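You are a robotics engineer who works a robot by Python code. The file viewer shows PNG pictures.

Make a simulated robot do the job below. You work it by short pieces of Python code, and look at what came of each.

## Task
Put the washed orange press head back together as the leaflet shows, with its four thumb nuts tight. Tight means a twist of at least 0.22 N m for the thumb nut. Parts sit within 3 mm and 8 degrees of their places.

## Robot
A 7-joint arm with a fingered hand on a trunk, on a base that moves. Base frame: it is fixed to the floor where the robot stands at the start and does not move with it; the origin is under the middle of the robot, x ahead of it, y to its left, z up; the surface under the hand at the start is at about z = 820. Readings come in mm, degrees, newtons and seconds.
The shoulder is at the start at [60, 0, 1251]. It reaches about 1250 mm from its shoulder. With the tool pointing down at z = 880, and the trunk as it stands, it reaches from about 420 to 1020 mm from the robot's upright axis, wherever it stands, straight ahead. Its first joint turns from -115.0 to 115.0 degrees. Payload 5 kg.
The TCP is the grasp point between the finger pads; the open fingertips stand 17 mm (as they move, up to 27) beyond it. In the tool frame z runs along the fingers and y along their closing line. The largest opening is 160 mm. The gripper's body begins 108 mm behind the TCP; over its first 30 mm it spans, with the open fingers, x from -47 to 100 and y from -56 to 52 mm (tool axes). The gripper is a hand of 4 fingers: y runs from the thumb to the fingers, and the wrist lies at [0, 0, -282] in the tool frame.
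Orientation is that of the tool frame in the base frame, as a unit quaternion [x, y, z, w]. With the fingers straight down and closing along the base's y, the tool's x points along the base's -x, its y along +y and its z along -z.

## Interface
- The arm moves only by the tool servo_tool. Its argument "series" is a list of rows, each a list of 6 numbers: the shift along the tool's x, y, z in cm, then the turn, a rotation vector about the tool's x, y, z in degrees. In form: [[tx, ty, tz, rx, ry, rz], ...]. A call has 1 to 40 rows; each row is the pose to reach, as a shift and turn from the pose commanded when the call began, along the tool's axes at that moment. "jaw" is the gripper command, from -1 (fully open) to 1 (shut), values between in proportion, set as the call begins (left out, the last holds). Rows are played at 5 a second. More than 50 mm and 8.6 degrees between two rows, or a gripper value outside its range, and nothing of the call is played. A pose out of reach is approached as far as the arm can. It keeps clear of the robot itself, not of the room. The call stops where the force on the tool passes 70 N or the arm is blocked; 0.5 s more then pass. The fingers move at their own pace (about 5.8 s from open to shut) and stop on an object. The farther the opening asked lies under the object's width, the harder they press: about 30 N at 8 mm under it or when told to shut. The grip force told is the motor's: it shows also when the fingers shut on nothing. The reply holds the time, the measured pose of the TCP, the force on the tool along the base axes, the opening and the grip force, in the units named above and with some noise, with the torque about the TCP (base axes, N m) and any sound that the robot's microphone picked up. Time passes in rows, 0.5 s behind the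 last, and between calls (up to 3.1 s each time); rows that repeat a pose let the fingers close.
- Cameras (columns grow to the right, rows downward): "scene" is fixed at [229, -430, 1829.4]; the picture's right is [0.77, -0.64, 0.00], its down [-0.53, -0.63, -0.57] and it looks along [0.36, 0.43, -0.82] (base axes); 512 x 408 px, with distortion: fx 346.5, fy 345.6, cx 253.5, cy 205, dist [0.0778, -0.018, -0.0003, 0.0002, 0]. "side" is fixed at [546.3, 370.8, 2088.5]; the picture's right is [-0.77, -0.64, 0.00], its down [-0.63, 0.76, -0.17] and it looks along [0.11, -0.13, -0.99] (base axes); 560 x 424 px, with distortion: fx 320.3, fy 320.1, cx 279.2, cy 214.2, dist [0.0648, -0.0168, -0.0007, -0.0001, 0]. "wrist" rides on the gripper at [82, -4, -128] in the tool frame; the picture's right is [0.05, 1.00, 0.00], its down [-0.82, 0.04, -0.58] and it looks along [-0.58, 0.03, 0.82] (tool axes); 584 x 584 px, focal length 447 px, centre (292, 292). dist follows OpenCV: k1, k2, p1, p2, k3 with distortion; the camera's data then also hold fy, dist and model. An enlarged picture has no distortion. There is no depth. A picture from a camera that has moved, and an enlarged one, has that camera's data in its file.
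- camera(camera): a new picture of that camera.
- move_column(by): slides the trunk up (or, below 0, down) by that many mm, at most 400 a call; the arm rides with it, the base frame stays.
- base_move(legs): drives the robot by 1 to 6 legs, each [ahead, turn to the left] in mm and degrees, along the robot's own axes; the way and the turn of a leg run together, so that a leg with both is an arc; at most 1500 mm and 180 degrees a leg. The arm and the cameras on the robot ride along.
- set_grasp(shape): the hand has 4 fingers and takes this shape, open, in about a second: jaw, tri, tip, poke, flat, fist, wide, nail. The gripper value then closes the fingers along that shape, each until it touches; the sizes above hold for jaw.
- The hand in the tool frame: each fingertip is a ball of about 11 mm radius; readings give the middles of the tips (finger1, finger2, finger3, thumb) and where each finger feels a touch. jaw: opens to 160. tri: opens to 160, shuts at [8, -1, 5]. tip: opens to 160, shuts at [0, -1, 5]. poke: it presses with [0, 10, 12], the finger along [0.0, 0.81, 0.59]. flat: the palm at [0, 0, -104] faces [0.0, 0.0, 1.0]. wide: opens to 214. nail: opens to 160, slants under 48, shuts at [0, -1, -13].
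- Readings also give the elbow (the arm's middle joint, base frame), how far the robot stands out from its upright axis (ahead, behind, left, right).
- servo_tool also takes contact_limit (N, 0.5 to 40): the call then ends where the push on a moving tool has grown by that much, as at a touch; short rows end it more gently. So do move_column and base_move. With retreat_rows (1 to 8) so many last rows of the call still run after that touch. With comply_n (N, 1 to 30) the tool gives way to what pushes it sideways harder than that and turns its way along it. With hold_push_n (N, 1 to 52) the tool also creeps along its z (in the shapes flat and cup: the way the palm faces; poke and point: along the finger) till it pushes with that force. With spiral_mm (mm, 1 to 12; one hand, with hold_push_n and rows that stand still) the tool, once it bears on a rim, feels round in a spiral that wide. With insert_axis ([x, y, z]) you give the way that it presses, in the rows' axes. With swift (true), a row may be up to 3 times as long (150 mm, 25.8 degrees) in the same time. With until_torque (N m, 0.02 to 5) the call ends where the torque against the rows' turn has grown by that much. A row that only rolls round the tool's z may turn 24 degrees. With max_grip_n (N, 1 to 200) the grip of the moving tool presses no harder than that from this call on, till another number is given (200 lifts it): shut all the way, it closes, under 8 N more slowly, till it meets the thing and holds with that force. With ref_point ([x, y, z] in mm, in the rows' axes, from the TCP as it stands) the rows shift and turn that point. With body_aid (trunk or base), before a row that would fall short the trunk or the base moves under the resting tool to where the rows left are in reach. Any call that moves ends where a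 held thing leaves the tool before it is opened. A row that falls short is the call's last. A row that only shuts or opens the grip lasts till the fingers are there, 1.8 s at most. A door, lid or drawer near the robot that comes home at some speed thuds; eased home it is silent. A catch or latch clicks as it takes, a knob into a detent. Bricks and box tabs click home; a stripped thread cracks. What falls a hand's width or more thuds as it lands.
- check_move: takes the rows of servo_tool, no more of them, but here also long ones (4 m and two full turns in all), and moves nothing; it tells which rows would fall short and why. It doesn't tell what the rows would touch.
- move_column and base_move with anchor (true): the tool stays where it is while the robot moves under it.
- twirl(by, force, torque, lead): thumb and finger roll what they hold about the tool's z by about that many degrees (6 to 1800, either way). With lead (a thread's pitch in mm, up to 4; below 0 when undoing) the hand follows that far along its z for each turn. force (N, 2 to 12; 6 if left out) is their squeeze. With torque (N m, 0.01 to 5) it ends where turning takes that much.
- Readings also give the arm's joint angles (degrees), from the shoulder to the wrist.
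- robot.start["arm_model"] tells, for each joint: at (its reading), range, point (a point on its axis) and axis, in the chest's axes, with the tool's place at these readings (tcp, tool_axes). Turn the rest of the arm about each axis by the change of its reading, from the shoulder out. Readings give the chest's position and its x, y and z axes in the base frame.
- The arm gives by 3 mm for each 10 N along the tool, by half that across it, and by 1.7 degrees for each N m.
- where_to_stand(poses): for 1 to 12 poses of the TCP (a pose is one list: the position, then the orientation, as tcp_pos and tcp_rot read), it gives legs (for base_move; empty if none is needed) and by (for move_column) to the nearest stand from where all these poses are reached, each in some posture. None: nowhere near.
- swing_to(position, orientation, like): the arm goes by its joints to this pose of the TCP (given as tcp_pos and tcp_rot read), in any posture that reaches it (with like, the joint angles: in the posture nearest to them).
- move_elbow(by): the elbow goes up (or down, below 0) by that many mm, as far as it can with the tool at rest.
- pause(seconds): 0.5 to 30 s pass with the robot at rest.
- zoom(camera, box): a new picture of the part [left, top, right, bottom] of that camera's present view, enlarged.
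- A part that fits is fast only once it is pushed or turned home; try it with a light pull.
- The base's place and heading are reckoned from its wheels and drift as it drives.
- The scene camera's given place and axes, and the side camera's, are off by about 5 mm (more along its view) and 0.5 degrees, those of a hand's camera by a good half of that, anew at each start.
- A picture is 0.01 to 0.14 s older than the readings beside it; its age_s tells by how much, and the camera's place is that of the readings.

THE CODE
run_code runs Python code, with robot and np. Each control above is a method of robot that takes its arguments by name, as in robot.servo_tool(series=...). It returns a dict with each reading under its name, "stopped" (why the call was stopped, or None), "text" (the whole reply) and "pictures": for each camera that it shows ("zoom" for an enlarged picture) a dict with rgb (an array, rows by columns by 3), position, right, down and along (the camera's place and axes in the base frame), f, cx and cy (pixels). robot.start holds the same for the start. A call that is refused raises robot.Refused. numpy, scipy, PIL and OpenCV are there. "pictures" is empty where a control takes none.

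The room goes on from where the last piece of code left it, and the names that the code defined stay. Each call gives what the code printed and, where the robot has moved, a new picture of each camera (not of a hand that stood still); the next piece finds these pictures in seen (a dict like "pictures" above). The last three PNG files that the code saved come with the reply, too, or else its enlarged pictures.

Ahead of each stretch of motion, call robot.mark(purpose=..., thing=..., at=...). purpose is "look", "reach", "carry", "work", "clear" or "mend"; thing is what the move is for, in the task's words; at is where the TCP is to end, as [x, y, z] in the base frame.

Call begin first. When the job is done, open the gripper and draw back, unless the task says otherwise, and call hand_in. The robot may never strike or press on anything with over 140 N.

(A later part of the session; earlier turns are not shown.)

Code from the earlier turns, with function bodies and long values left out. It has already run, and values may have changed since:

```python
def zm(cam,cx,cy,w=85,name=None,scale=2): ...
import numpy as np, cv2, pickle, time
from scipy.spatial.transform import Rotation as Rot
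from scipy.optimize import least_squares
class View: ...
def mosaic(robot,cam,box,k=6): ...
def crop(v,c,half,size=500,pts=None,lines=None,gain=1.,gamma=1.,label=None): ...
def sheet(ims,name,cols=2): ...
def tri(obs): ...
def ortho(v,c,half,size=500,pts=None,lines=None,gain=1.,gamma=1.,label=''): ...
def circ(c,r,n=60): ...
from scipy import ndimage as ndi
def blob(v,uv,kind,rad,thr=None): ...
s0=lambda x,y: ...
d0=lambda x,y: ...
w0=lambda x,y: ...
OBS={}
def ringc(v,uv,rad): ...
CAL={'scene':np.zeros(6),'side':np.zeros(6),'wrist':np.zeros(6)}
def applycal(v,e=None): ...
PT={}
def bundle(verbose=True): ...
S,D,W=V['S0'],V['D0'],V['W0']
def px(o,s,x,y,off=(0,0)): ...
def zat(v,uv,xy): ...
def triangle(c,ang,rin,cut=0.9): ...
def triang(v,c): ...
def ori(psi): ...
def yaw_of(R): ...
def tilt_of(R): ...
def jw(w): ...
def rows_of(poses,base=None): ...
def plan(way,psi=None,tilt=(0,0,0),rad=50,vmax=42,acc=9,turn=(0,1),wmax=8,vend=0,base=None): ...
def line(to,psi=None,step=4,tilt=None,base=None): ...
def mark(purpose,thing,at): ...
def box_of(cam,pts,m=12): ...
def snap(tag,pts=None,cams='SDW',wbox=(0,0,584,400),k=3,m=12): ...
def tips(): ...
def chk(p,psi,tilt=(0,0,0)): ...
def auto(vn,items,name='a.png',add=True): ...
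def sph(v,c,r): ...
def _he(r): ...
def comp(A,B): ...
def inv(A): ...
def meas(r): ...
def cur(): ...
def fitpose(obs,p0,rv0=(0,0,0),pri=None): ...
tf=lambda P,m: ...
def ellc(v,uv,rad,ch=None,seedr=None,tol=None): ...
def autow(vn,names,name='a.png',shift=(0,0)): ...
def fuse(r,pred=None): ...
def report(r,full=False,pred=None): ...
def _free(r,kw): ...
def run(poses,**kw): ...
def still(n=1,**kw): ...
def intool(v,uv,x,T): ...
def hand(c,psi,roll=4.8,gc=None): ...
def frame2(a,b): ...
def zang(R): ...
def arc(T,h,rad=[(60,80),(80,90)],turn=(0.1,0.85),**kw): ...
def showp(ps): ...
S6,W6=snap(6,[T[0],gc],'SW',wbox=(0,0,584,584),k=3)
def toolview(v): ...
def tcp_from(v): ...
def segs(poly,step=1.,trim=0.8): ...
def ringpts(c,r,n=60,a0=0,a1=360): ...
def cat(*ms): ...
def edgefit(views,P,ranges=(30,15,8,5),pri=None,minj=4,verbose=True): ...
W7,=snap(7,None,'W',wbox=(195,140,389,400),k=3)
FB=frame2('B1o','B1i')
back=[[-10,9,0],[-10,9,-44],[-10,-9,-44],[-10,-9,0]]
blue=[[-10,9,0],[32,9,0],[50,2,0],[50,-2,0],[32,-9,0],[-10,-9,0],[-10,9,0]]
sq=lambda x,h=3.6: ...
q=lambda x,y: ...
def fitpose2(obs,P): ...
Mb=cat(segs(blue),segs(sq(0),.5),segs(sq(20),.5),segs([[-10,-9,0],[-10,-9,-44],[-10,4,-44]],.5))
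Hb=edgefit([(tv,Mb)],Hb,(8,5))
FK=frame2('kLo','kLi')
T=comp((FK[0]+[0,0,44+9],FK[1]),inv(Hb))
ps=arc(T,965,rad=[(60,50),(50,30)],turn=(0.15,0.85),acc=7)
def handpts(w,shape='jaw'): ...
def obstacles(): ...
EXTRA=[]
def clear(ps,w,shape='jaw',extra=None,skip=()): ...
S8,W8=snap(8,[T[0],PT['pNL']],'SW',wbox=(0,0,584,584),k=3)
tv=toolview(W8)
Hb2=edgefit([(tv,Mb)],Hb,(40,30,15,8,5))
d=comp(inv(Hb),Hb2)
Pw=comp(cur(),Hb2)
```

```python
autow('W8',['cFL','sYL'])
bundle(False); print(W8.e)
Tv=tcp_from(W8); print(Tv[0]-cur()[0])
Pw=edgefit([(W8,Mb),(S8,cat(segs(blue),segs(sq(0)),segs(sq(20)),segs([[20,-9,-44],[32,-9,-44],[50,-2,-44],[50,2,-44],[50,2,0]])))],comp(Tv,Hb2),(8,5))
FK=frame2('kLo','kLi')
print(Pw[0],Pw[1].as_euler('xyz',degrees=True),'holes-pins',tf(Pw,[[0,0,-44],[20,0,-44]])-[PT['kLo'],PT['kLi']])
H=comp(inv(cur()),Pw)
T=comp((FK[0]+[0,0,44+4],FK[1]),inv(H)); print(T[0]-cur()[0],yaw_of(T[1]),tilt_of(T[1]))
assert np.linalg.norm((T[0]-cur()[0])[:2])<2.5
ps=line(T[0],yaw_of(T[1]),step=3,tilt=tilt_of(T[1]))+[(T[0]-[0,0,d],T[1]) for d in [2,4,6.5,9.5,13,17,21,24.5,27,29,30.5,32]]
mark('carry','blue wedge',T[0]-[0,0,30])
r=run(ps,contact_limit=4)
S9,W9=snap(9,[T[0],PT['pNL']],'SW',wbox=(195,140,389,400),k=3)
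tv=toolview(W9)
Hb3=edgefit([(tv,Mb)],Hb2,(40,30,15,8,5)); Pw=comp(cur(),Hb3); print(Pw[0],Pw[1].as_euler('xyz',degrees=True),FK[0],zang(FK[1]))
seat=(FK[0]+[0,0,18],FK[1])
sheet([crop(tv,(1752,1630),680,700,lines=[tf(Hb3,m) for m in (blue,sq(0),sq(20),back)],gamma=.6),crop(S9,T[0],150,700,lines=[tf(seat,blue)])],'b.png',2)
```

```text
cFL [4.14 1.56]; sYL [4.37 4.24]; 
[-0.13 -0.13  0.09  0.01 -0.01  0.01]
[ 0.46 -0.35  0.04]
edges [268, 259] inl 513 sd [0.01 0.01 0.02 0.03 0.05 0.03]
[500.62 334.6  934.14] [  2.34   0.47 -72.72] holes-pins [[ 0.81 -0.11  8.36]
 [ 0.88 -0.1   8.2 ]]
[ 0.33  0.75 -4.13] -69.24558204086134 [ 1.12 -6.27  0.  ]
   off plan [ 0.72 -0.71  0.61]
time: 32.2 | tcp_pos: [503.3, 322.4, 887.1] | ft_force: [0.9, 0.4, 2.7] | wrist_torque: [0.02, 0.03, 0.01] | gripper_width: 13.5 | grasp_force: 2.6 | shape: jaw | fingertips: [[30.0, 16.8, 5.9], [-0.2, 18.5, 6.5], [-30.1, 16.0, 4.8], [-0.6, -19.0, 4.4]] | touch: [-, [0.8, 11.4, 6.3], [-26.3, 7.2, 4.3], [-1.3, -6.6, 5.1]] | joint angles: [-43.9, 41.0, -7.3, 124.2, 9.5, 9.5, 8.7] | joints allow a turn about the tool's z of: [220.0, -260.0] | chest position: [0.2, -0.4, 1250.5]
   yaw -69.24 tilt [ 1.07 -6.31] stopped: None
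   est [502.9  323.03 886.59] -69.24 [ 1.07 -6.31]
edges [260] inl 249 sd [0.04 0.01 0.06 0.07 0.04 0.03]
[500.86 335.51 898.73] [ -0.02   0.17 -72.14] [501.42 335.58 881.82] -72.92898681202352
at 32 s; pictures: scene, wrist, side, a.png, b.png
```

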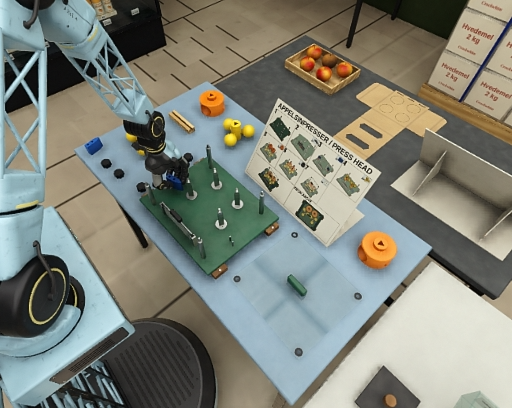

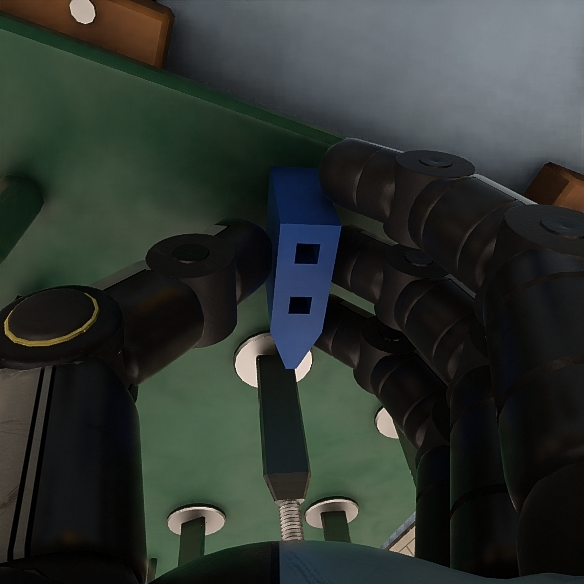

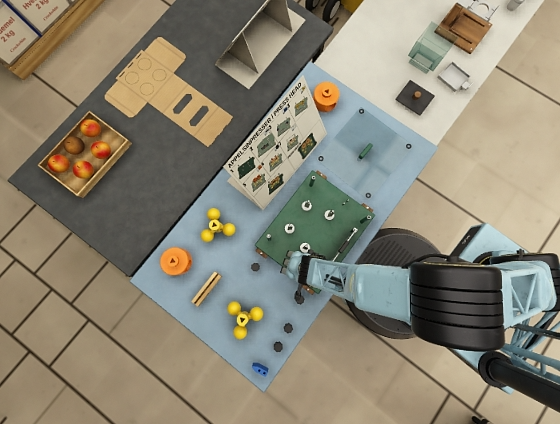

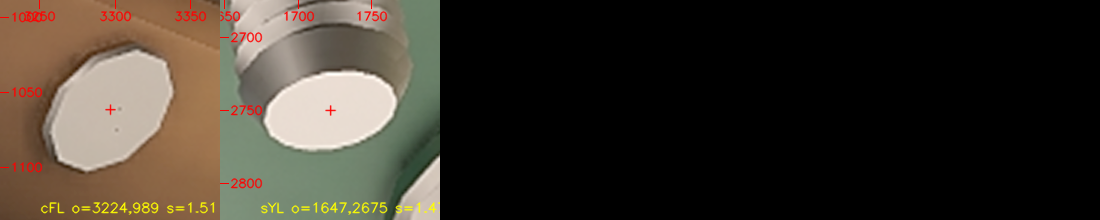

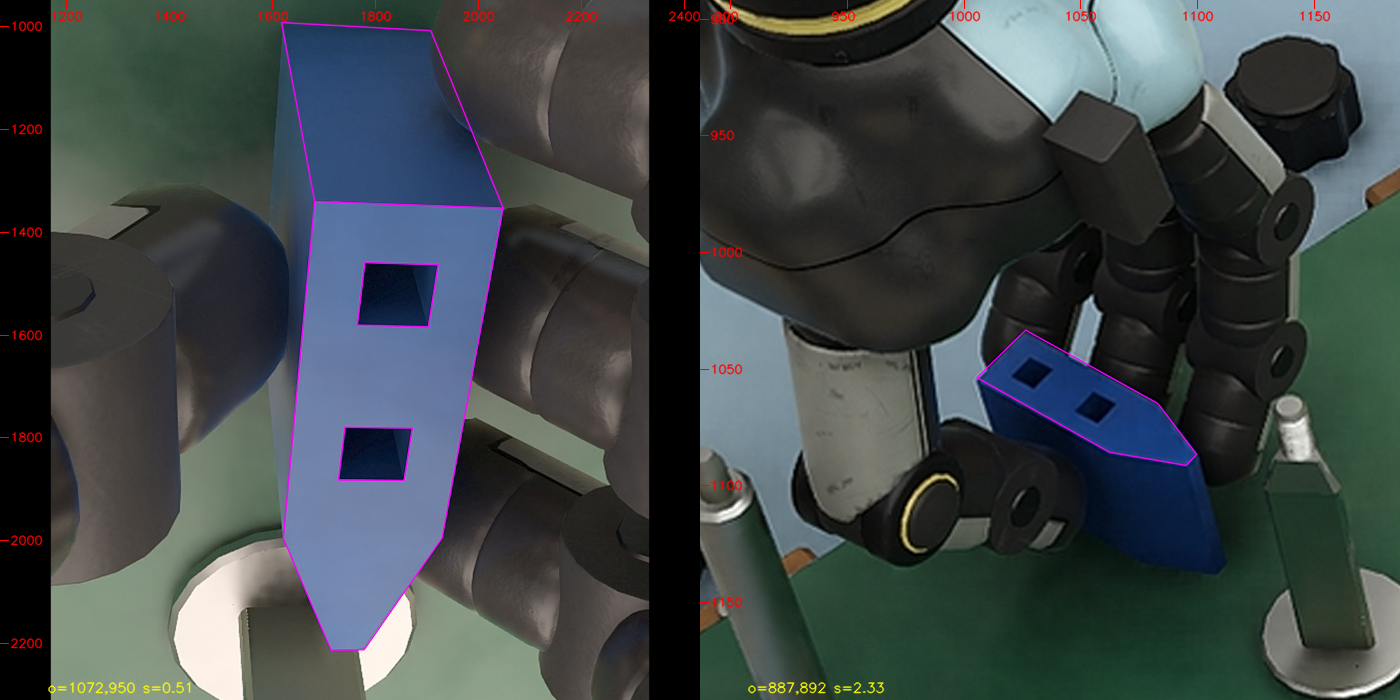

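```python
FB=frame2('B2o','B2i')
T=hand(tf(FB,[12.5,0,-16]),zang(FB[1])-180,roll=5.5,gc=[0,0.5,4.8])
ps=arc(T,1010,rad=[(50,80),(100,80)],turn=(0.2,0.9),acc=8); showp(ps)
c=clear(ps,34,skip=('kLo','kLi')); print(robot.check_move(series=rows_of(ps))['text'])
assert c>4
mark('clear','blue wedge',cur()[0])
r=still(2,jaw=jw(34))
ps=arc(T,1010,rad=[(50,80),(100,80)],turn=(0.2,0.9),acc=8)
mark('reach','blue wedge',T[0])
r=run(ps)
W10,=snap(10,None,'W',wbox=(0,0,584,584),k=3)
autow('W10',['B2o','B2i'])
print(T[0])
```

```text
[[503, 323, 892, -69], [503, 323, 905, -69], [503, 323, 925, -69], [503, 323, 953, -69], [500, 331, 987, -69], [488, 364, 1007, -70], [475, 401, 1010, -77], [465, 429, 1010, -84], [455, 457, 1010, -92], [446, 485, 1010, -100], [436, 512, 1010, -108], [426, 540, 1010, -116], [416, 568, 1010, -123], [406, 596, 1010, -131], [396, 624, 1008, -139], [387, 650, 1000, -147], [379, 673, 984, -155], [373, 688, 955, -162], [372, 691, 919, -166], [372, 691, 891, -166], [372, 691, 871, -166], [372, 691, 858, -166], [372, 691, 853, -166]]
clearance [(7.3, 'pNL'), (32.6, 'sieve'), (32.9, 'sYL'), (72.6, 'pFL')]
every row is in reach
fingertips at the last pose, as now bent (base frame): [[406.0, 681.0, 849.0], [378.0, 672.0, 849.0], [348.0, 667.0, 849.0], [368.0, 709.0, 847.0]]
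   off plan [-0.65 -0.61 -0.62]
time: 33.7 | tcp_pos: [502.3, 322.3, 886.2] | ft_force: [-0.8, 0.4, 0.4] | mean force: [0.48, 0.2, 0.97] | wrist_torque: [0.03, -0.01, 0.0] | gripper_width: 34.4 | grasp_force: 0.1 | shape: jaw | fingertips: [[30.3, 27.1, 6.3], [0.2, 27.3, 6.2], [-30.2, 26.9, 5.8], [0.6, -29.5, 3.4]] | joint angles: [-43.9, 41.1, -7.2, 124.2, 9.5, 9.4, 8.7] | joints allow a turn about the tool's z of: [220.0, -260.0] | chest position: [0.3, -0.4, 1250.4]
   yaw -69.25 tilt [ 1.04 -6.31] stopped: None
   est [502.66 322.8  886.36] -69.25 [ 1.04 -6.31]
   off plan [-0.92  0.22  0.17]
time: 38.9 | tcp_pos: [371.9, 691.1, 852.6] | ft_force: [0.2, 0.9, -0.5] | wrist_torque: [0.0, 0.01, 0.02] | gripper_width: 34.6 | grasp_force: 0.1 | shape: jaw | fingertips: [[30.3, 27.7, 5.9], [0.2, 27.3, 6.2], [-30.2, 26.9, 5.8], [0.6, -29.5, 3.9]] | joint angles: [-86.8, 65.2, -32.7, 80.8, 35.7, 48.9, 119.8] | joints allow a turn about the tool's z of: [60.0, -350.0] | chest position: [0.1, -0.3, 1250.3]
   yaw -165.65 tilt [-5.15 -1.5 ] stopped: None
   est [371.62 691.   852.82] -165.65 [-5.15 -1.5 ]
B2o [-6.79 -0.62]; B2i [-6.62  0.17]; 
[372.41 690.81 852.67]
at 39 s; pictures: scene, wrist, side, a.png
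```

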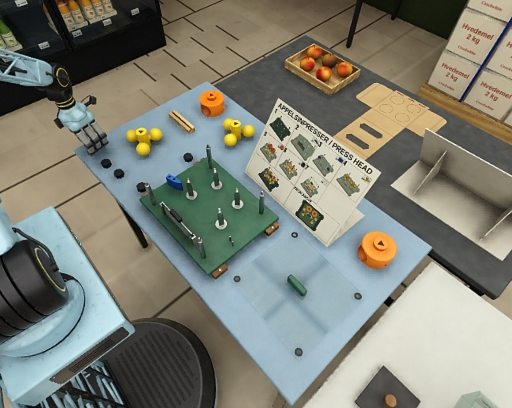

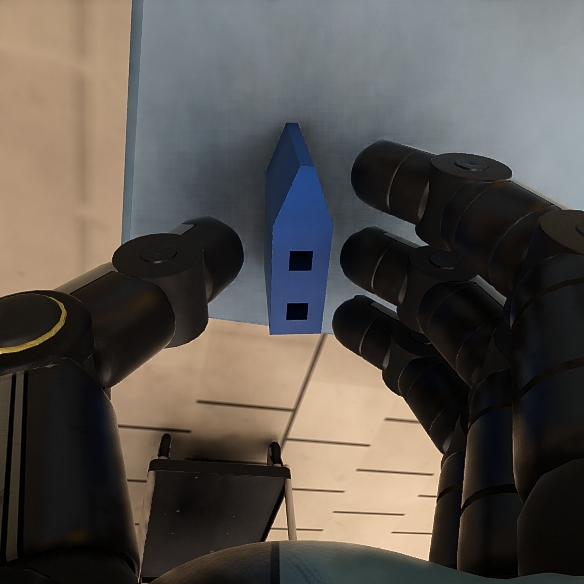

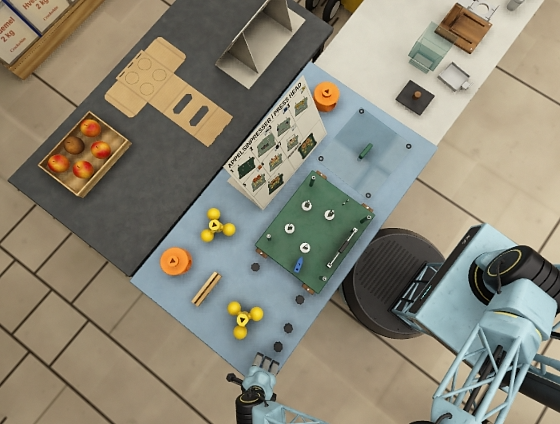

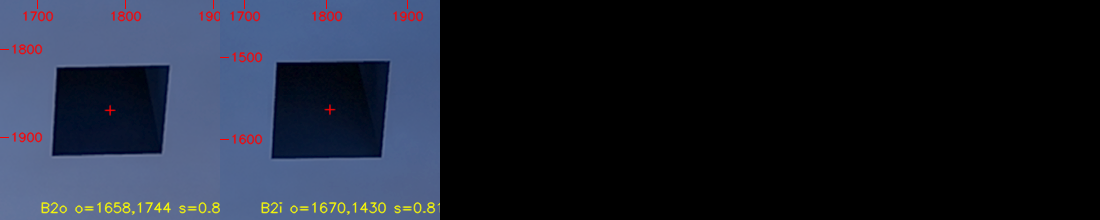

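```python
bundle(False); print(W10.e,CAL['wrist'])
FB=frame2('B2o','B2i')
r=still(3,jaw=jw(11.5))
W11,=snap(11,None,'W',wbox=(195,100,389,380),k=3); tv=toolview(W11)
Hb=comp(inv(cur()),FB)
o=[(tv,m,blob(tv,tv.proj(tf(Hb,m)),'d',190,0.5)) for m in ([0,0,0],[20,0,0])]
Hb=fitpose2(o,Hb)
Mb2=cat(segs(blue),segs(sq(0),.5),segs(sq(20),.5))
front=[[32,-9,0],[32,-9,-44],[50,-2,-44],[50,2,-44],[32,9,-44]]
Hb=edgefit([(tv,Mb2)],Hb,(30,15,8,5))
Pw=comp(cur(),Hb); print(Pw[0],Pw[1].as_euler('xyz',degrees=True))
S11,D11=snap(11,[PT['kLo'],PT['gL'],PT['gR']],'SD')
FK=frame2('kLo','kLi')
PL=edgefit([(S11,Mb2),(D11,Mb2)],(FK[0]+[0,0,18],FK[1]),(12,8)); print('left wedge',PL[0]-FK[0],PL[1].as_euler('xyz',degrees=True))
sheet([crop(tv,(1752,1380),720,700,lines=[tf(Hb,m) for m in (blue,sq(0),sq(20),front)],gamma=.6),crop(S11,PT['kLi'],80,700,lines=[tf(PL,np.array(blue)-[0,0,44])])],'b.png',2)
```

```text
[ 0.09  0.01 -0.02 -0.    0.01 -0.  ] [ 0.32  0.5  -0.13 -0.29 -0.17  0.26]
   off plan [-0.1   0.12  0.19]
time: 41.0 | tcp_pos: [371.9, 691.2, 852.8] | ft_force: [-0.8, 0.1, 1.2] | mean force: [0.09, 0.06, 0.25] | wrist_torque: [-0.04, 0.01, -0.02] | gripper_width: 12.4 | grasp_force: 8.2 | shape: jaw | fingertips: [[30.1, 15.3, 6.2], [-0.8, 20.4, 5.6], [-30.0, 13.3, 5.4], [-0.1, -15.6, 3.5]] | touch: [[27.2, 8.2, 5.1], [-1.1, 12.5, 5.0], [-20.8, 13.1, 3.9], [1.4, -5.6, 5.0]] | joint angles: [-86.8, 65.2, -32.7, 80.8, 35.7, 48.9, 119.8] | joints allow a turn about the tool's z of: [60.0, -350.0] | chest position: [0.2, -0.2, 1250.3]
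   yaw -165.65 tilt [-5.14 -1.5 ] stopped: None
   est [371.57 691.06 852.92] -165.65 [-5.14 -1.5 ]
res [-0.  0.  0. -0.]
edges [233] inl 229 sd [0.08 0.01 0.1  0.28 0.1  0.03]
[361.83 683.41 863.6 ] [ 2.31 -0.78 19.1 ]
edges [234, 234] inl 466 sd [0.02 0.03 0.05 0.14 0.31 0.06]
left wedge [-0.54 -0.48 17.83] [  0.31  -0.1  -72.48]
at 41 s; pictures: scene, wrist, side, b.png
```

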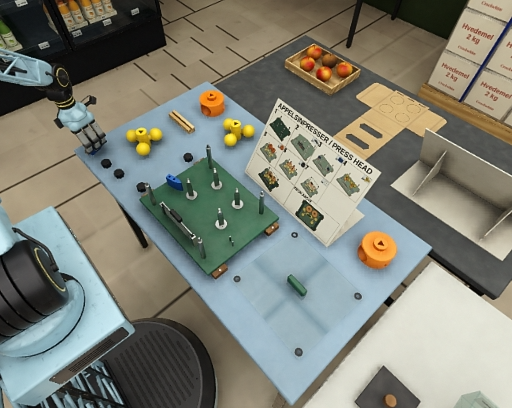

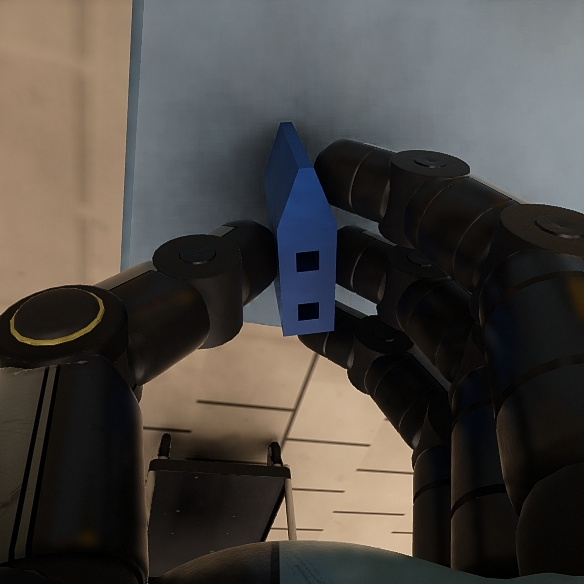

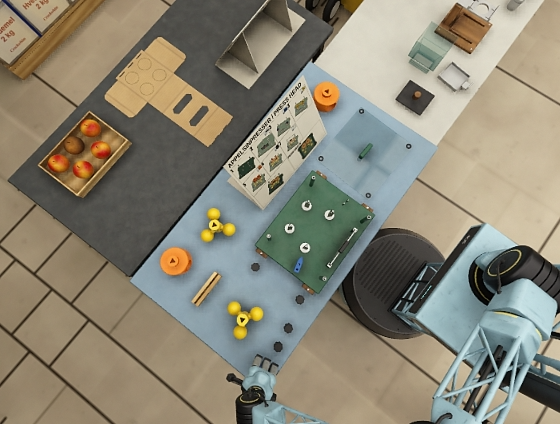

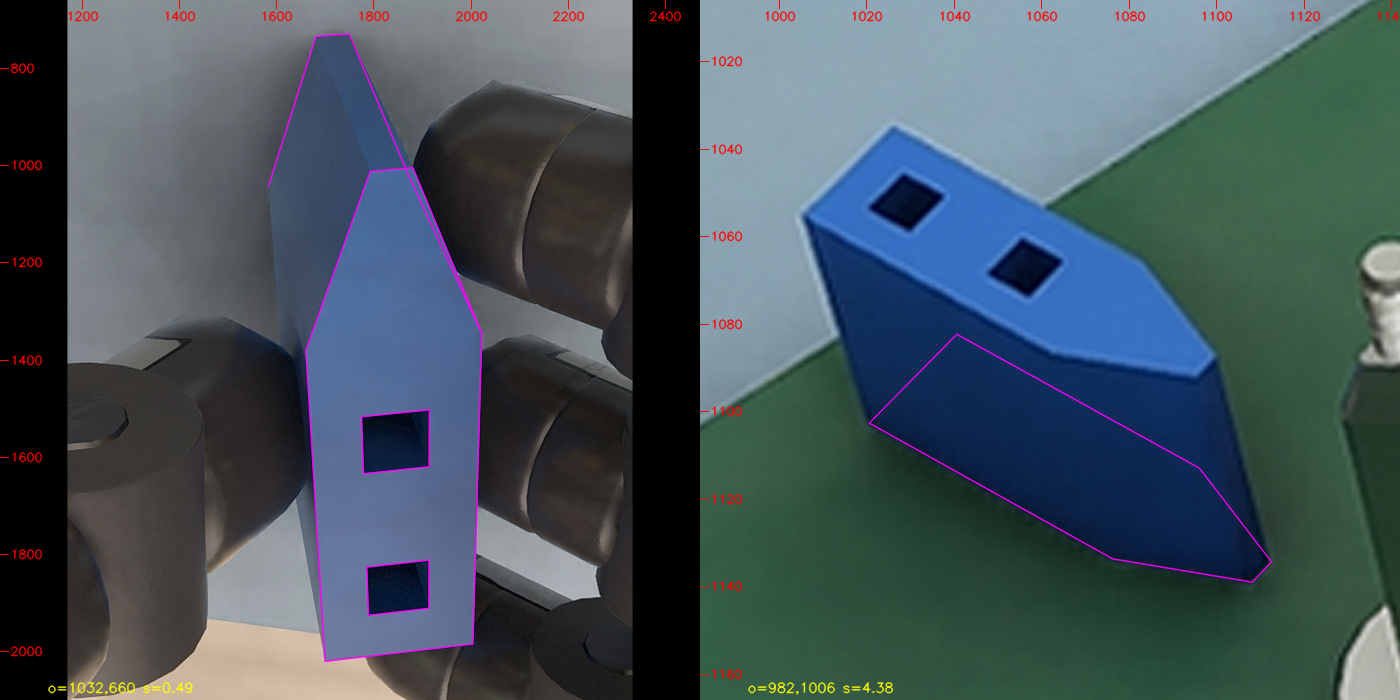

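```python
Mb3=cat(Mb2,segs([[32,-9,-44],[50,-2,-44],[50,2,-44],[50,2,0]],.5))
Hb=edgefit([(tv,Mb3)],Hb,(8,5))
FK=frame2('kRo','kRi')
T=comp((FK[0]+[0,0,44+9],FK[1]),inv(Hb)); print(T[0],yaw_of(T[1]),tilt_of(T[1]))
ps=arc(T,1035,rad=[(140,220),(90,70)],turn=(0.1,0.8),acc=7); showp(ps)
c=clear(ps,18,extra=np.c_[tf(Hb,np.array(blue)-[0,0,44]),np.zeros(7)]); print(robot.check_move(series=rows_of(ps))['text'])
assert c>5
mark('carry','blue wedge',T[0]-[0,0,35])
r=run(ps)
S12,W12=snap(12,[T[0],PT['pNR']],'SW',wbox=(0,0,584,584),k=3)
tv=toolview(W12)
Hb2=edgefit([(tv,Mb3)],Hb,(40,30,15,8,5)); d=comp(inv(Hb),Hb2); print(d[0],d[1].as_rotvec(degrees=True))
Pw=comp(cur(),Hb2); print(Pw[0],Pw[1].as_euler('xyz',degrees=True),FK[0],zang(FK[1]))
sheet([crop(tv,(1752,1380),720,700,lines=[tf(Hb2,m) for m in (blue,sq(0),sq(20),front)],gamma=.6),crop(S12,T[0],150,700,lines=[tf(Pw,np.array(blue)-[0,0,44])])],'b.png',2)
```

```text
edges [268] inl 251 sd [0.03 0.01 0.05 0.06 0.05 0.02]
[515.74  16.66 923.77] -106.60819875749058 [-2.51 -6.89  0.  ]
[[372, 691, 858, -166], [372, 691, 870, -166], [372, 691, 888, -166], [372, 690, 914, -166], [373, 683, 945, -166], [378, 663, 978, -165], [384, 631, 1004, -161], [392, 594, 1020, -157], [401, 554, 1029, -152], [410, 514, 1034, -147], [418, 473, 1035, -143], [427, 432, 1035, -138], [436, 392, 1035, -133], [444, 351, 1035, -129], [453, 310, 1035, -124], [462, 270, 1035, -120], [470, 229, 1035, -115], [479, 188, 1035, -110], [488, 148, 1035, -107], [496, 107, 1035, -107], [505, 67, 1031, -107], [512, 33, 1013, -107], [515, 19, 984, -107], [516, 17, 959, -107], [516, 17, 940, -107], [516, 17, 929, -107], [516, 17, 924, -107]]
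clearance [(10.0, 'pNR'), (13.8, 'kRo'), (15.0, 'kRi'), (26.4, 'sYR')]
every row is in reach
fingertips at the last pose, as now bent (base frame): [[540.0, 41.0, 920.0], [536.0, 11.0, 921.0], [521.0, -16.0, 921.0], [502.0, 21.0, 920.0]]
   off plan [ 0.41 -0.01  0.09]
time: 46.9 | tcp_pos: [516.2, 16.8, 924.2] | ft_force: [-0.6, 0.5, -0.9] | wrist_torque: [0.02, -0.03, 0.0] | gripper_width: 13.2 | grasp_force: 5.4 | shape: jaw | fingertips: [[29.8, 16.2, 6.8], [-0.8, 20.4, 5.6], [-29.7, 14.9, 6.2], [0.4, -18.5, 4.2]] | touch: [[26.3, 7.2, 5.4], [-0.5, 11.2, 4.6], [-20.9, 11.6, 5.5], [1.9, -6.7, 4.8]] | joint angles: [-12.3, 32.6, -9.3, 137.9, 30.2, 3.8, -8.7] | joints allow a turn about the tool's z of: [230.0, -270.0] | chest position: [0.2, -0.6, 1250.5]
   yaw -106.51 tilt [-2.57 -6.74] stopped: None
   est [516.13  16.65 923.85] -106.51 [-2.57 -6.74]
edges [277] inl 234 sd [0.04 0.01 0.06 0.06 0.05 0.03]
[ 0.11  1.81 -0.38] [-1.7  -0.37 -1.15]
[515.64   5.04 934.41] [-1.56 -0.28 77.06] [516.96   4.55 881.69] 78.11850961103524
at 47 s; pictures: scene, wrist, side, b.png
```

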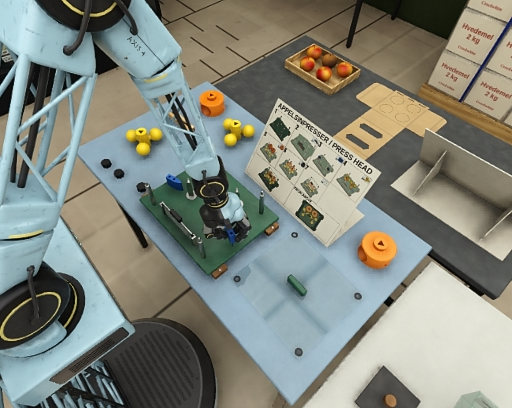

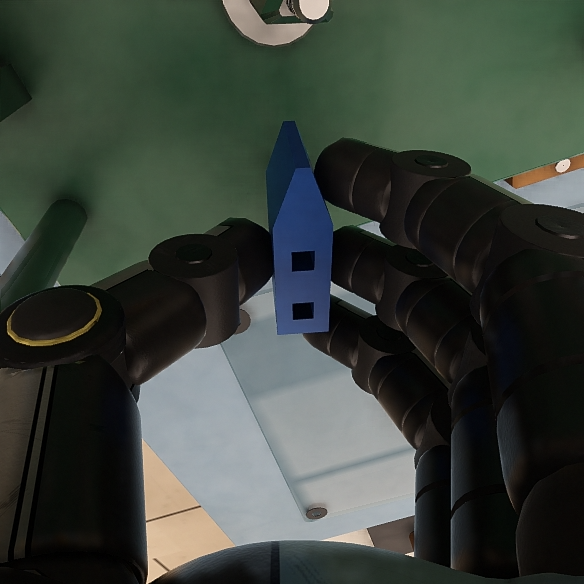

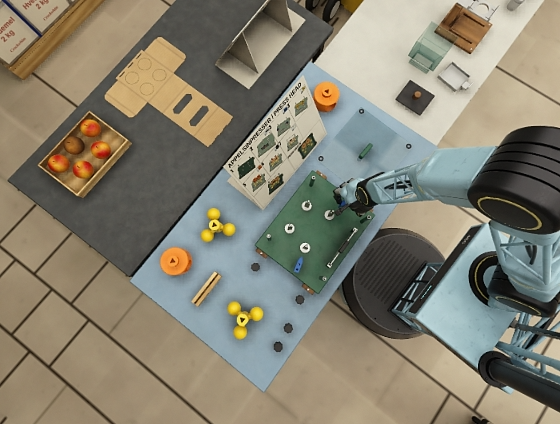

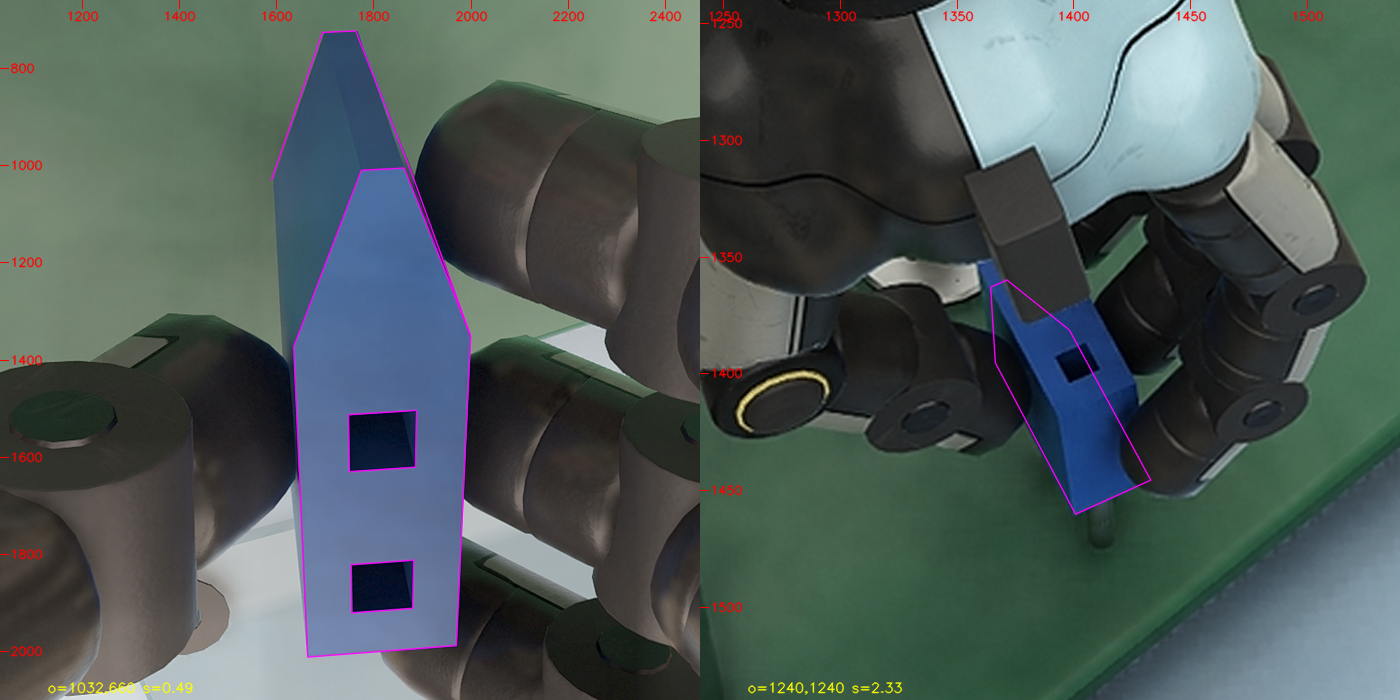

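```python
autow('W12',['cFR','sYR','rNR'])
bundle(False); print(W12.e,[W12.proj(PT[n])-OBS[(n,'W12')] for n in ['cFR','sYR','rNR']])
Tv=tcp_from(W12); print(Tv[0]-cur()[0])
Pw=edgefit([(W12,Mb3),(S12,cat(segs([[10,9,0],[-10,9,0],[-10,-9,0],[10,-9,0]]),segs(sq(0)),segs([[10,9,-44],[-10,9,-44],[-10,3,-44]])))],comp(Tv,Hb2),(8,5))
FK=frame2('kRo','kRi')
print(Pw[0],Pw[1].as_euler('xyz',degrees=True),'holes-pins',tf(Pw,[[0,0,-44],[20,0,-44]])-[PT['kRo'],PT['kRi']])
H=comp(inv(cur()),Pw)
T=comp((FK[0]+[0,0,44+4],FK[1]),inv(H)); print(T[0]-cur()[0],yaw_of(T[1]),tilt_of(T[1]))
assert np.linalg.norm((T[0]-cur()[0])[:2])<2.5
ps=line(T[0],yaw_of(T[1]),step=3,tilt=tilt_of(T[1]))+[(T[0]-[0,0,d],T[1]) for d in [2,4,6.5,9.5,13,17,21,24.5,27,29,30.5,31.5]]
mark('carry','blue wedge',T[0]-[0,0,30])
r=run(ps,contact_limit=4)
S13,W13=snap(13,[T[0],PT['pNR']],'SW',wbox=(195,100,389,380),k=3)
tv=toolview(W13)
Hb3=edgefit([(tv,Mb3)],Hb2,(40,30,15,8,5)); Pw=comp(cur(),Hb3); print(Pw[0],Pw[1].as_euler('xyz',degrees=True),FK[0],zang(FK[1]))
seat=(FK[0]+[0,0,18],FK[1])
sheet([crop(tv,(1752,1380),720,700,lines=[tf(Hb3,m) for m in (blue,sq(0),sq(20),front)],gamma=.6),crop(S13,T[0],150,700,lines=[tf(seat,np.array(blue)-[0,0,44])])],'b.png',2)
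```

```text
cFR [2.92 2.6 ]; sYR [16.06 42.93]; rNR [5.96 1.03]; 
[-0.27 -0.35 -0.27 -0.02 -0.02  0.08] [array([-0.12,  0.82]), array([-0.04, -0.28]), array([ 0.28, -0.33])]
[-0.23  0.31 -0.33]
edges [267, 95] inl 302 sd [0.01 0.04 0.05 0.07 0.04 0.03]
[515.18   5.16 934.14] [-2.02  0.12 77.01] holes-pins [[-0.29  0.74  8.22]
 [ 0.09  0.63  8.18]]
[ 1.21 -1.07 -4.1 ] -105.37533495894304 [-1.9  -4.84 -0.  ]
   off plan [ 0.5  -0.21  1.1 ]
time: 50.1 | tcp_pos: [518.1, 14.9, 889.8] | ft_force: [0.5, -0.5, 0.8] | wrist_torque: [-0.01, 0.04, 0.04] | gripper_width: 13.3 | grasp_force: 5.6 | shape: jaw | fingertips: [[29.8, 16.2, 6.8], [-0.8, 20.4, 5.6], [-29.7, 14.9, 6.2], [0.4, -18.5, 4.2]] | touch: [[26.5, 7.4, 5.2], [-1.0, 10.0, 5.3], [-20.9, 12.0, 4.4], [1.4, -7.8, 4.7]] | joint angles: [-8.3, 37.5, -5.5, 135.9, 29.6, 2.3, -10.0] | joints allow a turn about the tool's z of: [230.0, -270.0] | chest position: [0.4, -0.7, 1250.6]
   yaw -105.45 tilt [-1.9  -4.88] stopped: None
   est [517.61  15.47 888.83] -105.45 [-1.9  -4.88]
edges [274] inl 264 sd [0.03 0.01 0.05 0.03 0.05 0.02]
[517.51   4.01 900.09] [ 0.   -0.03 78.2 ] [516.97   3.98 881.95] 78.13858442086467
at 50 s; pictures: scene, wrist, side, a.png, b.png
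```

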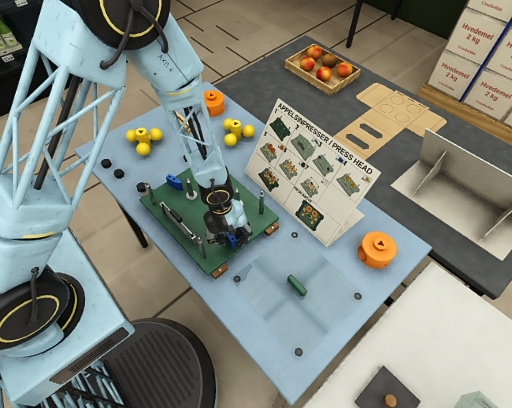

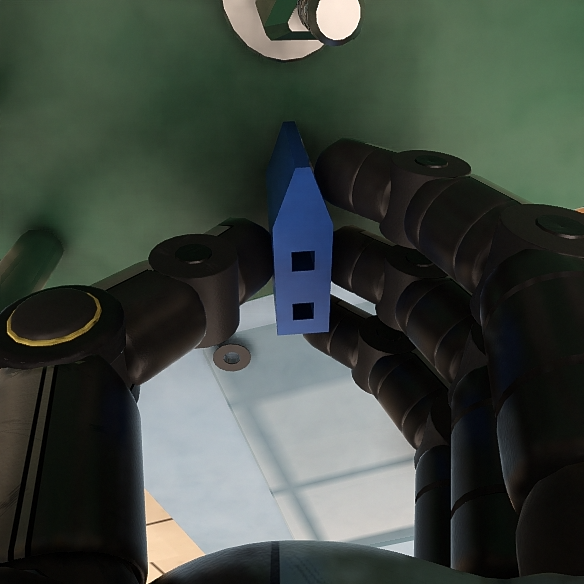

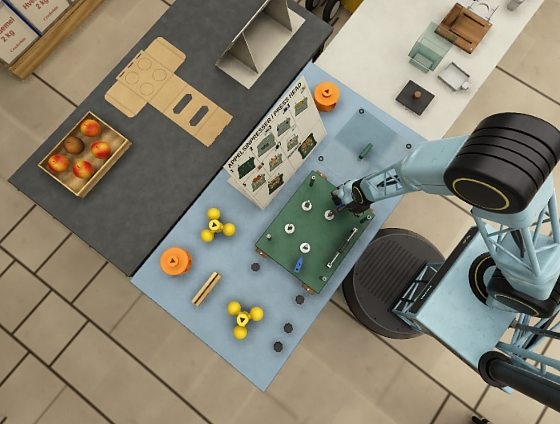

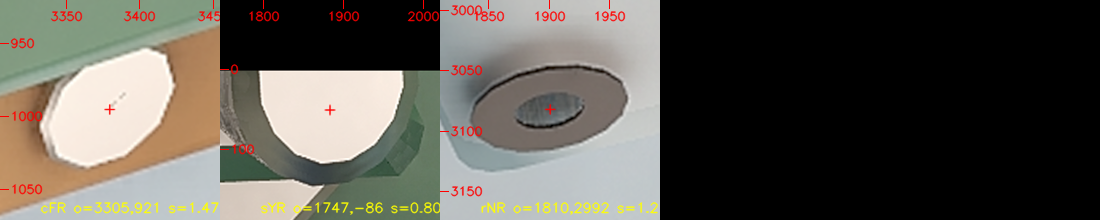

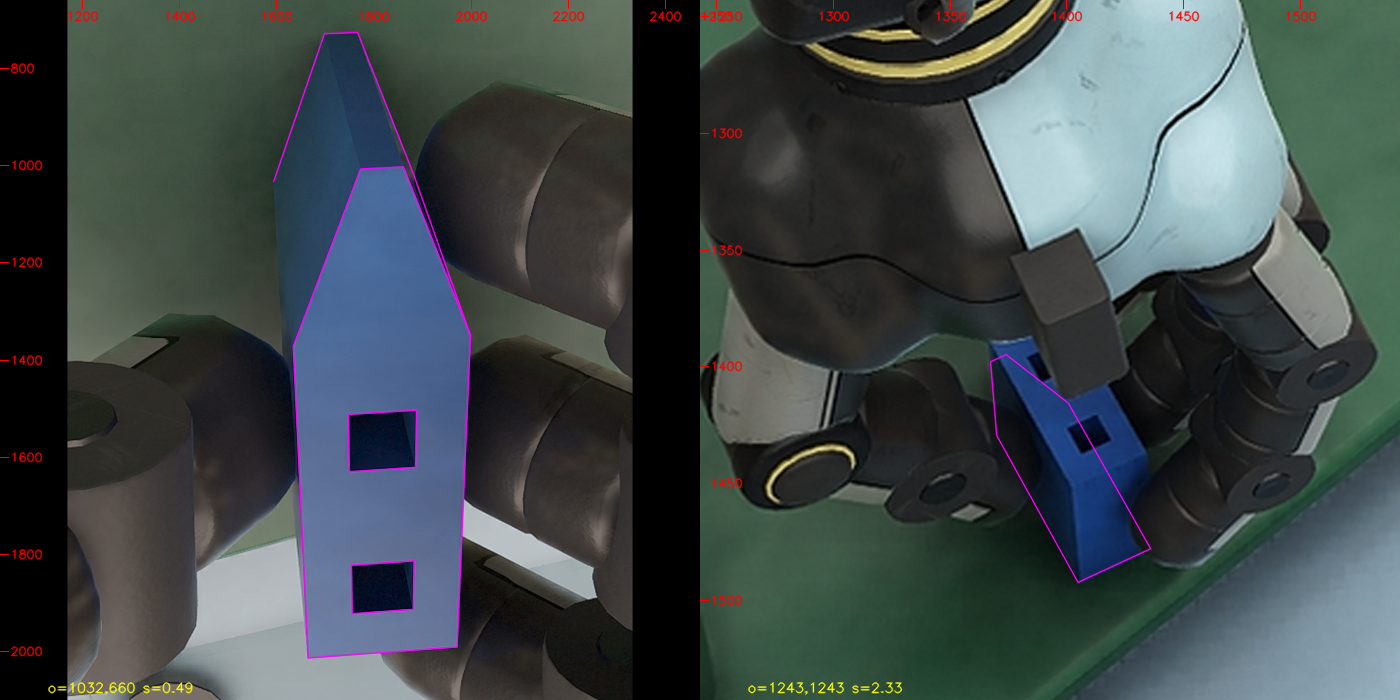

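```python
del OBS[('sYR','W12')]; bundle(False)
PY=np.degrees(np.arctan2(*(PT['gR']-PT['gL'])[[1,0]]))+90
AY={n:np.mean([triang(v,PT[n])[0] for v in (S,D)]) for n in ['Y1','Y2','O1','O2']}; print(PY,AY)
AS={'sYL':PY+45,'sOL':PY+75,'sYR':PY+75,'sOR':PY+45}
Rz=lambda a:Rot.from_euler('z',a,degrees=True)
BALL=[50.,-42.,25.]
def balls(P): return tf(P,[[BALL[0]*np.cos(a),BALL[0]*np.sin(a),BALL[1]] for a in np.radians([0,120,240])])
def ylines(v,P): return [sph(v,b,BALL[2]) for b in balls(P)]+[tf(P,circ([0,0,0],20)),tf(P,circ([0,0,-72],20)),tf(P,triangle(np.zeros(3),0,6.38,0.87))]
PY2=(PT['Y2'],Rz(AY['Y2']))
sheet([crop(W,PT['Y2']-[0,0,30],380,560,lines=ylines(W,PY2)),crop(S,PT['Y2']-[0,0,30],120,560,lines=ylines(S,PY2))],'a.png',2)
T=hand(PT['Y2']-[0,0,8.5],AY['Y2']+17-90,roll=2.2,gc=[0,-1,5])
for w in (56,48,38):
    Hh=handpts(w); X=tf(T,Hh[:,:3]); print(w,(np.linalg.norm(X[:,None]-balls(PY2)[None],axis=2)-BALL[2]-Hh[:,3:]).min())
ps=arc(T,1020,rad=[(50,70),(120,90)],turn=(0.2,0.9),acc=8); showp(ps)
c=clear(ps,34,skip=('kRo','kRi')); clear(ps[4:],56,skip=('kRo','kRi','pNR')); print(robot.check_move(series=rows_of(ps))['text'])
```

```text
2.727717309942335 {'Y1': np.float64(-3.248010455786429), 'Y2': np.float64(-34.28213018913337), 'O1': np.float64(-41.92189788714874), 'O2': np.float64(34.723408829727134)}
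56 1.0407170747904502
48 2.026249813390855
38 3.7797523063021217
[[518, 15, 894, -105], [518, 15, 908, -105], [518, 15, 929, -105], [518, 15, 958, -105], [521, 20, 994, -105], [543, 45, 1017, -105], [569, 77, 1020, -106], [596, 109, 1020, -106], [623, 141, 1020, -106], [650, 173, 1020, -106], [677, 205, 1020, -106], [704, 237, 1020, -106], [731, 269, 1020, -107], [757, 301, 1020, -107], [784, 333, 1019, -107], [811, 364, 1011, -107], [833, 391, 989, -107], [844, 404, 957, -107], [846, 407, 928, -107], [846, 407, 907, -107], [846, 407, 894, -107], [846, 407, 888, -107]]
clearance [(8.9, 'pNR'), (34.5, 'sieve'), (34.6, 'sYR'), (53.7, 'pFL')]
clearance [(40.4, 'sYR'), (45.5, 'pFL'), (45.6, 'sieve'), (48.1, 'pFR')]
every row is in reach
fingertips at the last pose, as now bent (base frame): [[872.0, 430.0, 884.0], [866.0, 400.0, 884.0], [853.0, 373.0, 883.0], [830.0, 412.0, 884.0]]
at 50 s; pictures: scene, wrist, side, a.png
```

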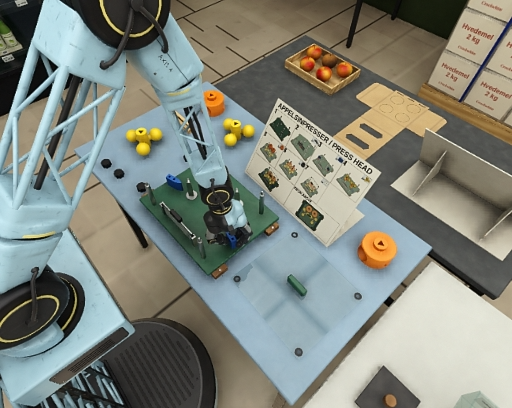

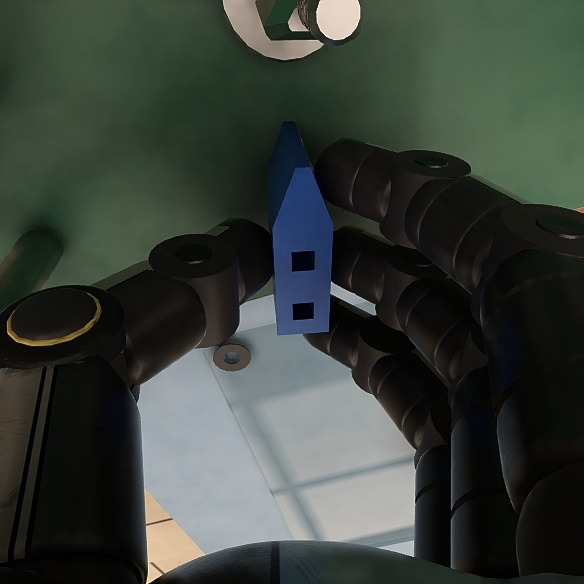

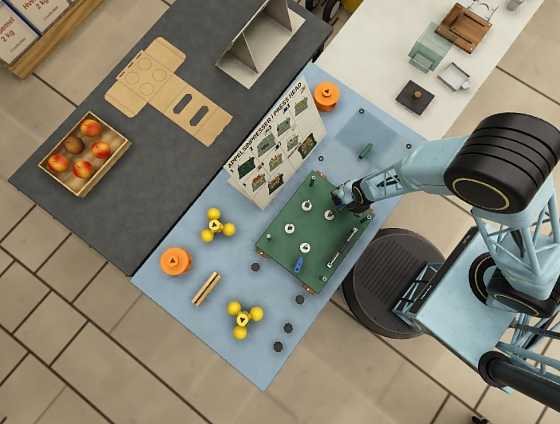

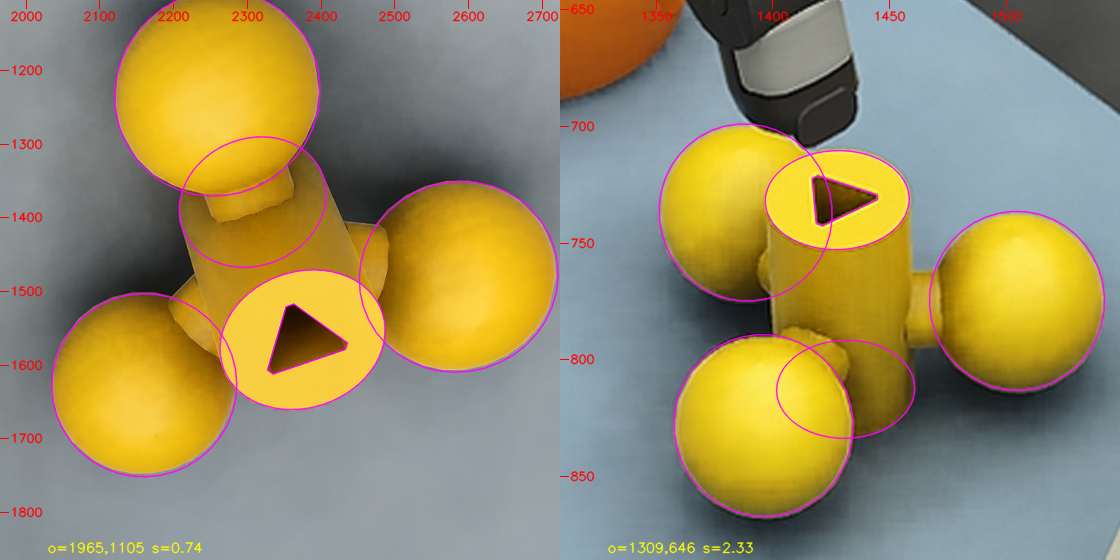

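```python
mark('clear','blue wedge',cur()[0])
r=still(1,jaw=jw(30))
p=cur()[0]
ps=plan([[p[0]+8,p[1],1020],[T[0][0],T[0][1],1020],T[0]+[0,0,3]],yaw_of(T[1]),tilt_of(T[1]),rad=[(50,70),(120,90)],turn=(0.1,0.9),acc=8)
mark('reach','yellow rotor',T[0])
r=run(ps,jaw=jw(56))
W14,=snap(14,None,'W',wbox=(0,0,584,584),k=3)
autow('W14',['Y2'])
sheet([crop(W14,(1752,1500),1500,800,lines=ylines(W14,PY2),gamma=.7)],'b.png',1)
```

```text
off plan [ 0.24 -0.19  0.3 ]
time: 51.5 | tcp_pos: [518.1, 14.8, 889.6] | ft_force: [-0.4, 1.2, 0.2] | mean force: [-0.06, -0.05, 0.59] | wrist_torque: [-0.03, -0.01, -0.01] | gripper_width: 30.5 | grasp_force: 0.0 | shape: jaw | fingertips: [[30.0, 25.0, 5.9], [-0.2, 26.1, 5.8], [-29.8, 24.9, 6.4], [0.3, -26.8, 4.2]] | joint angles: [-8.2, 37.5, -5.5, 135.9, 29.6, 2.3, -10.0] | joints allow a turn about the tool's z of: [230.0, -270.0] | chest position: [0.3, -0.6, 1250.5]
   yaw -105.47 tilt [-1.88 -4.92] stopped: None
   est [517.71  15.4  888.96] -105.47 [-1.88 -4.92]
   off plan [ 1.59  1.14 -0.01]
time: 56.3 | tcp_pos: [848.5, 407.3, 891.2] | ft_force: [-0.7, 0.7, 0.1] | wrist_torque: [0.01, 0.0, -0.03] | gripper_width: 56.1 | grasp_force: 0.1 | shape: jaw | fingertips: [[30.1, 37.8, 6.0], [0.4, 38.5, 6.7], [-30.9, 38.4, 6.5], [-0.3, -41.0, 4.3]] | joint angles: [-38.5, 69.3, -23.2, 57.9, 24.5, 55.3, 33.0] | joints allow a turn about the tool's z of: [150.0, -240.0] | chest position: [0.4, -0.3, 1250.1]
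   yaw -107.11 tilt [-0.61 -2.22] stopped: None
   est [847.9  407.61 891.15] -107.11 [-0.61 -2.22]
Y2 [ 21.79 -24.64];
at 56 s; pictures: scene, wrist, side, a.png, b.png
```

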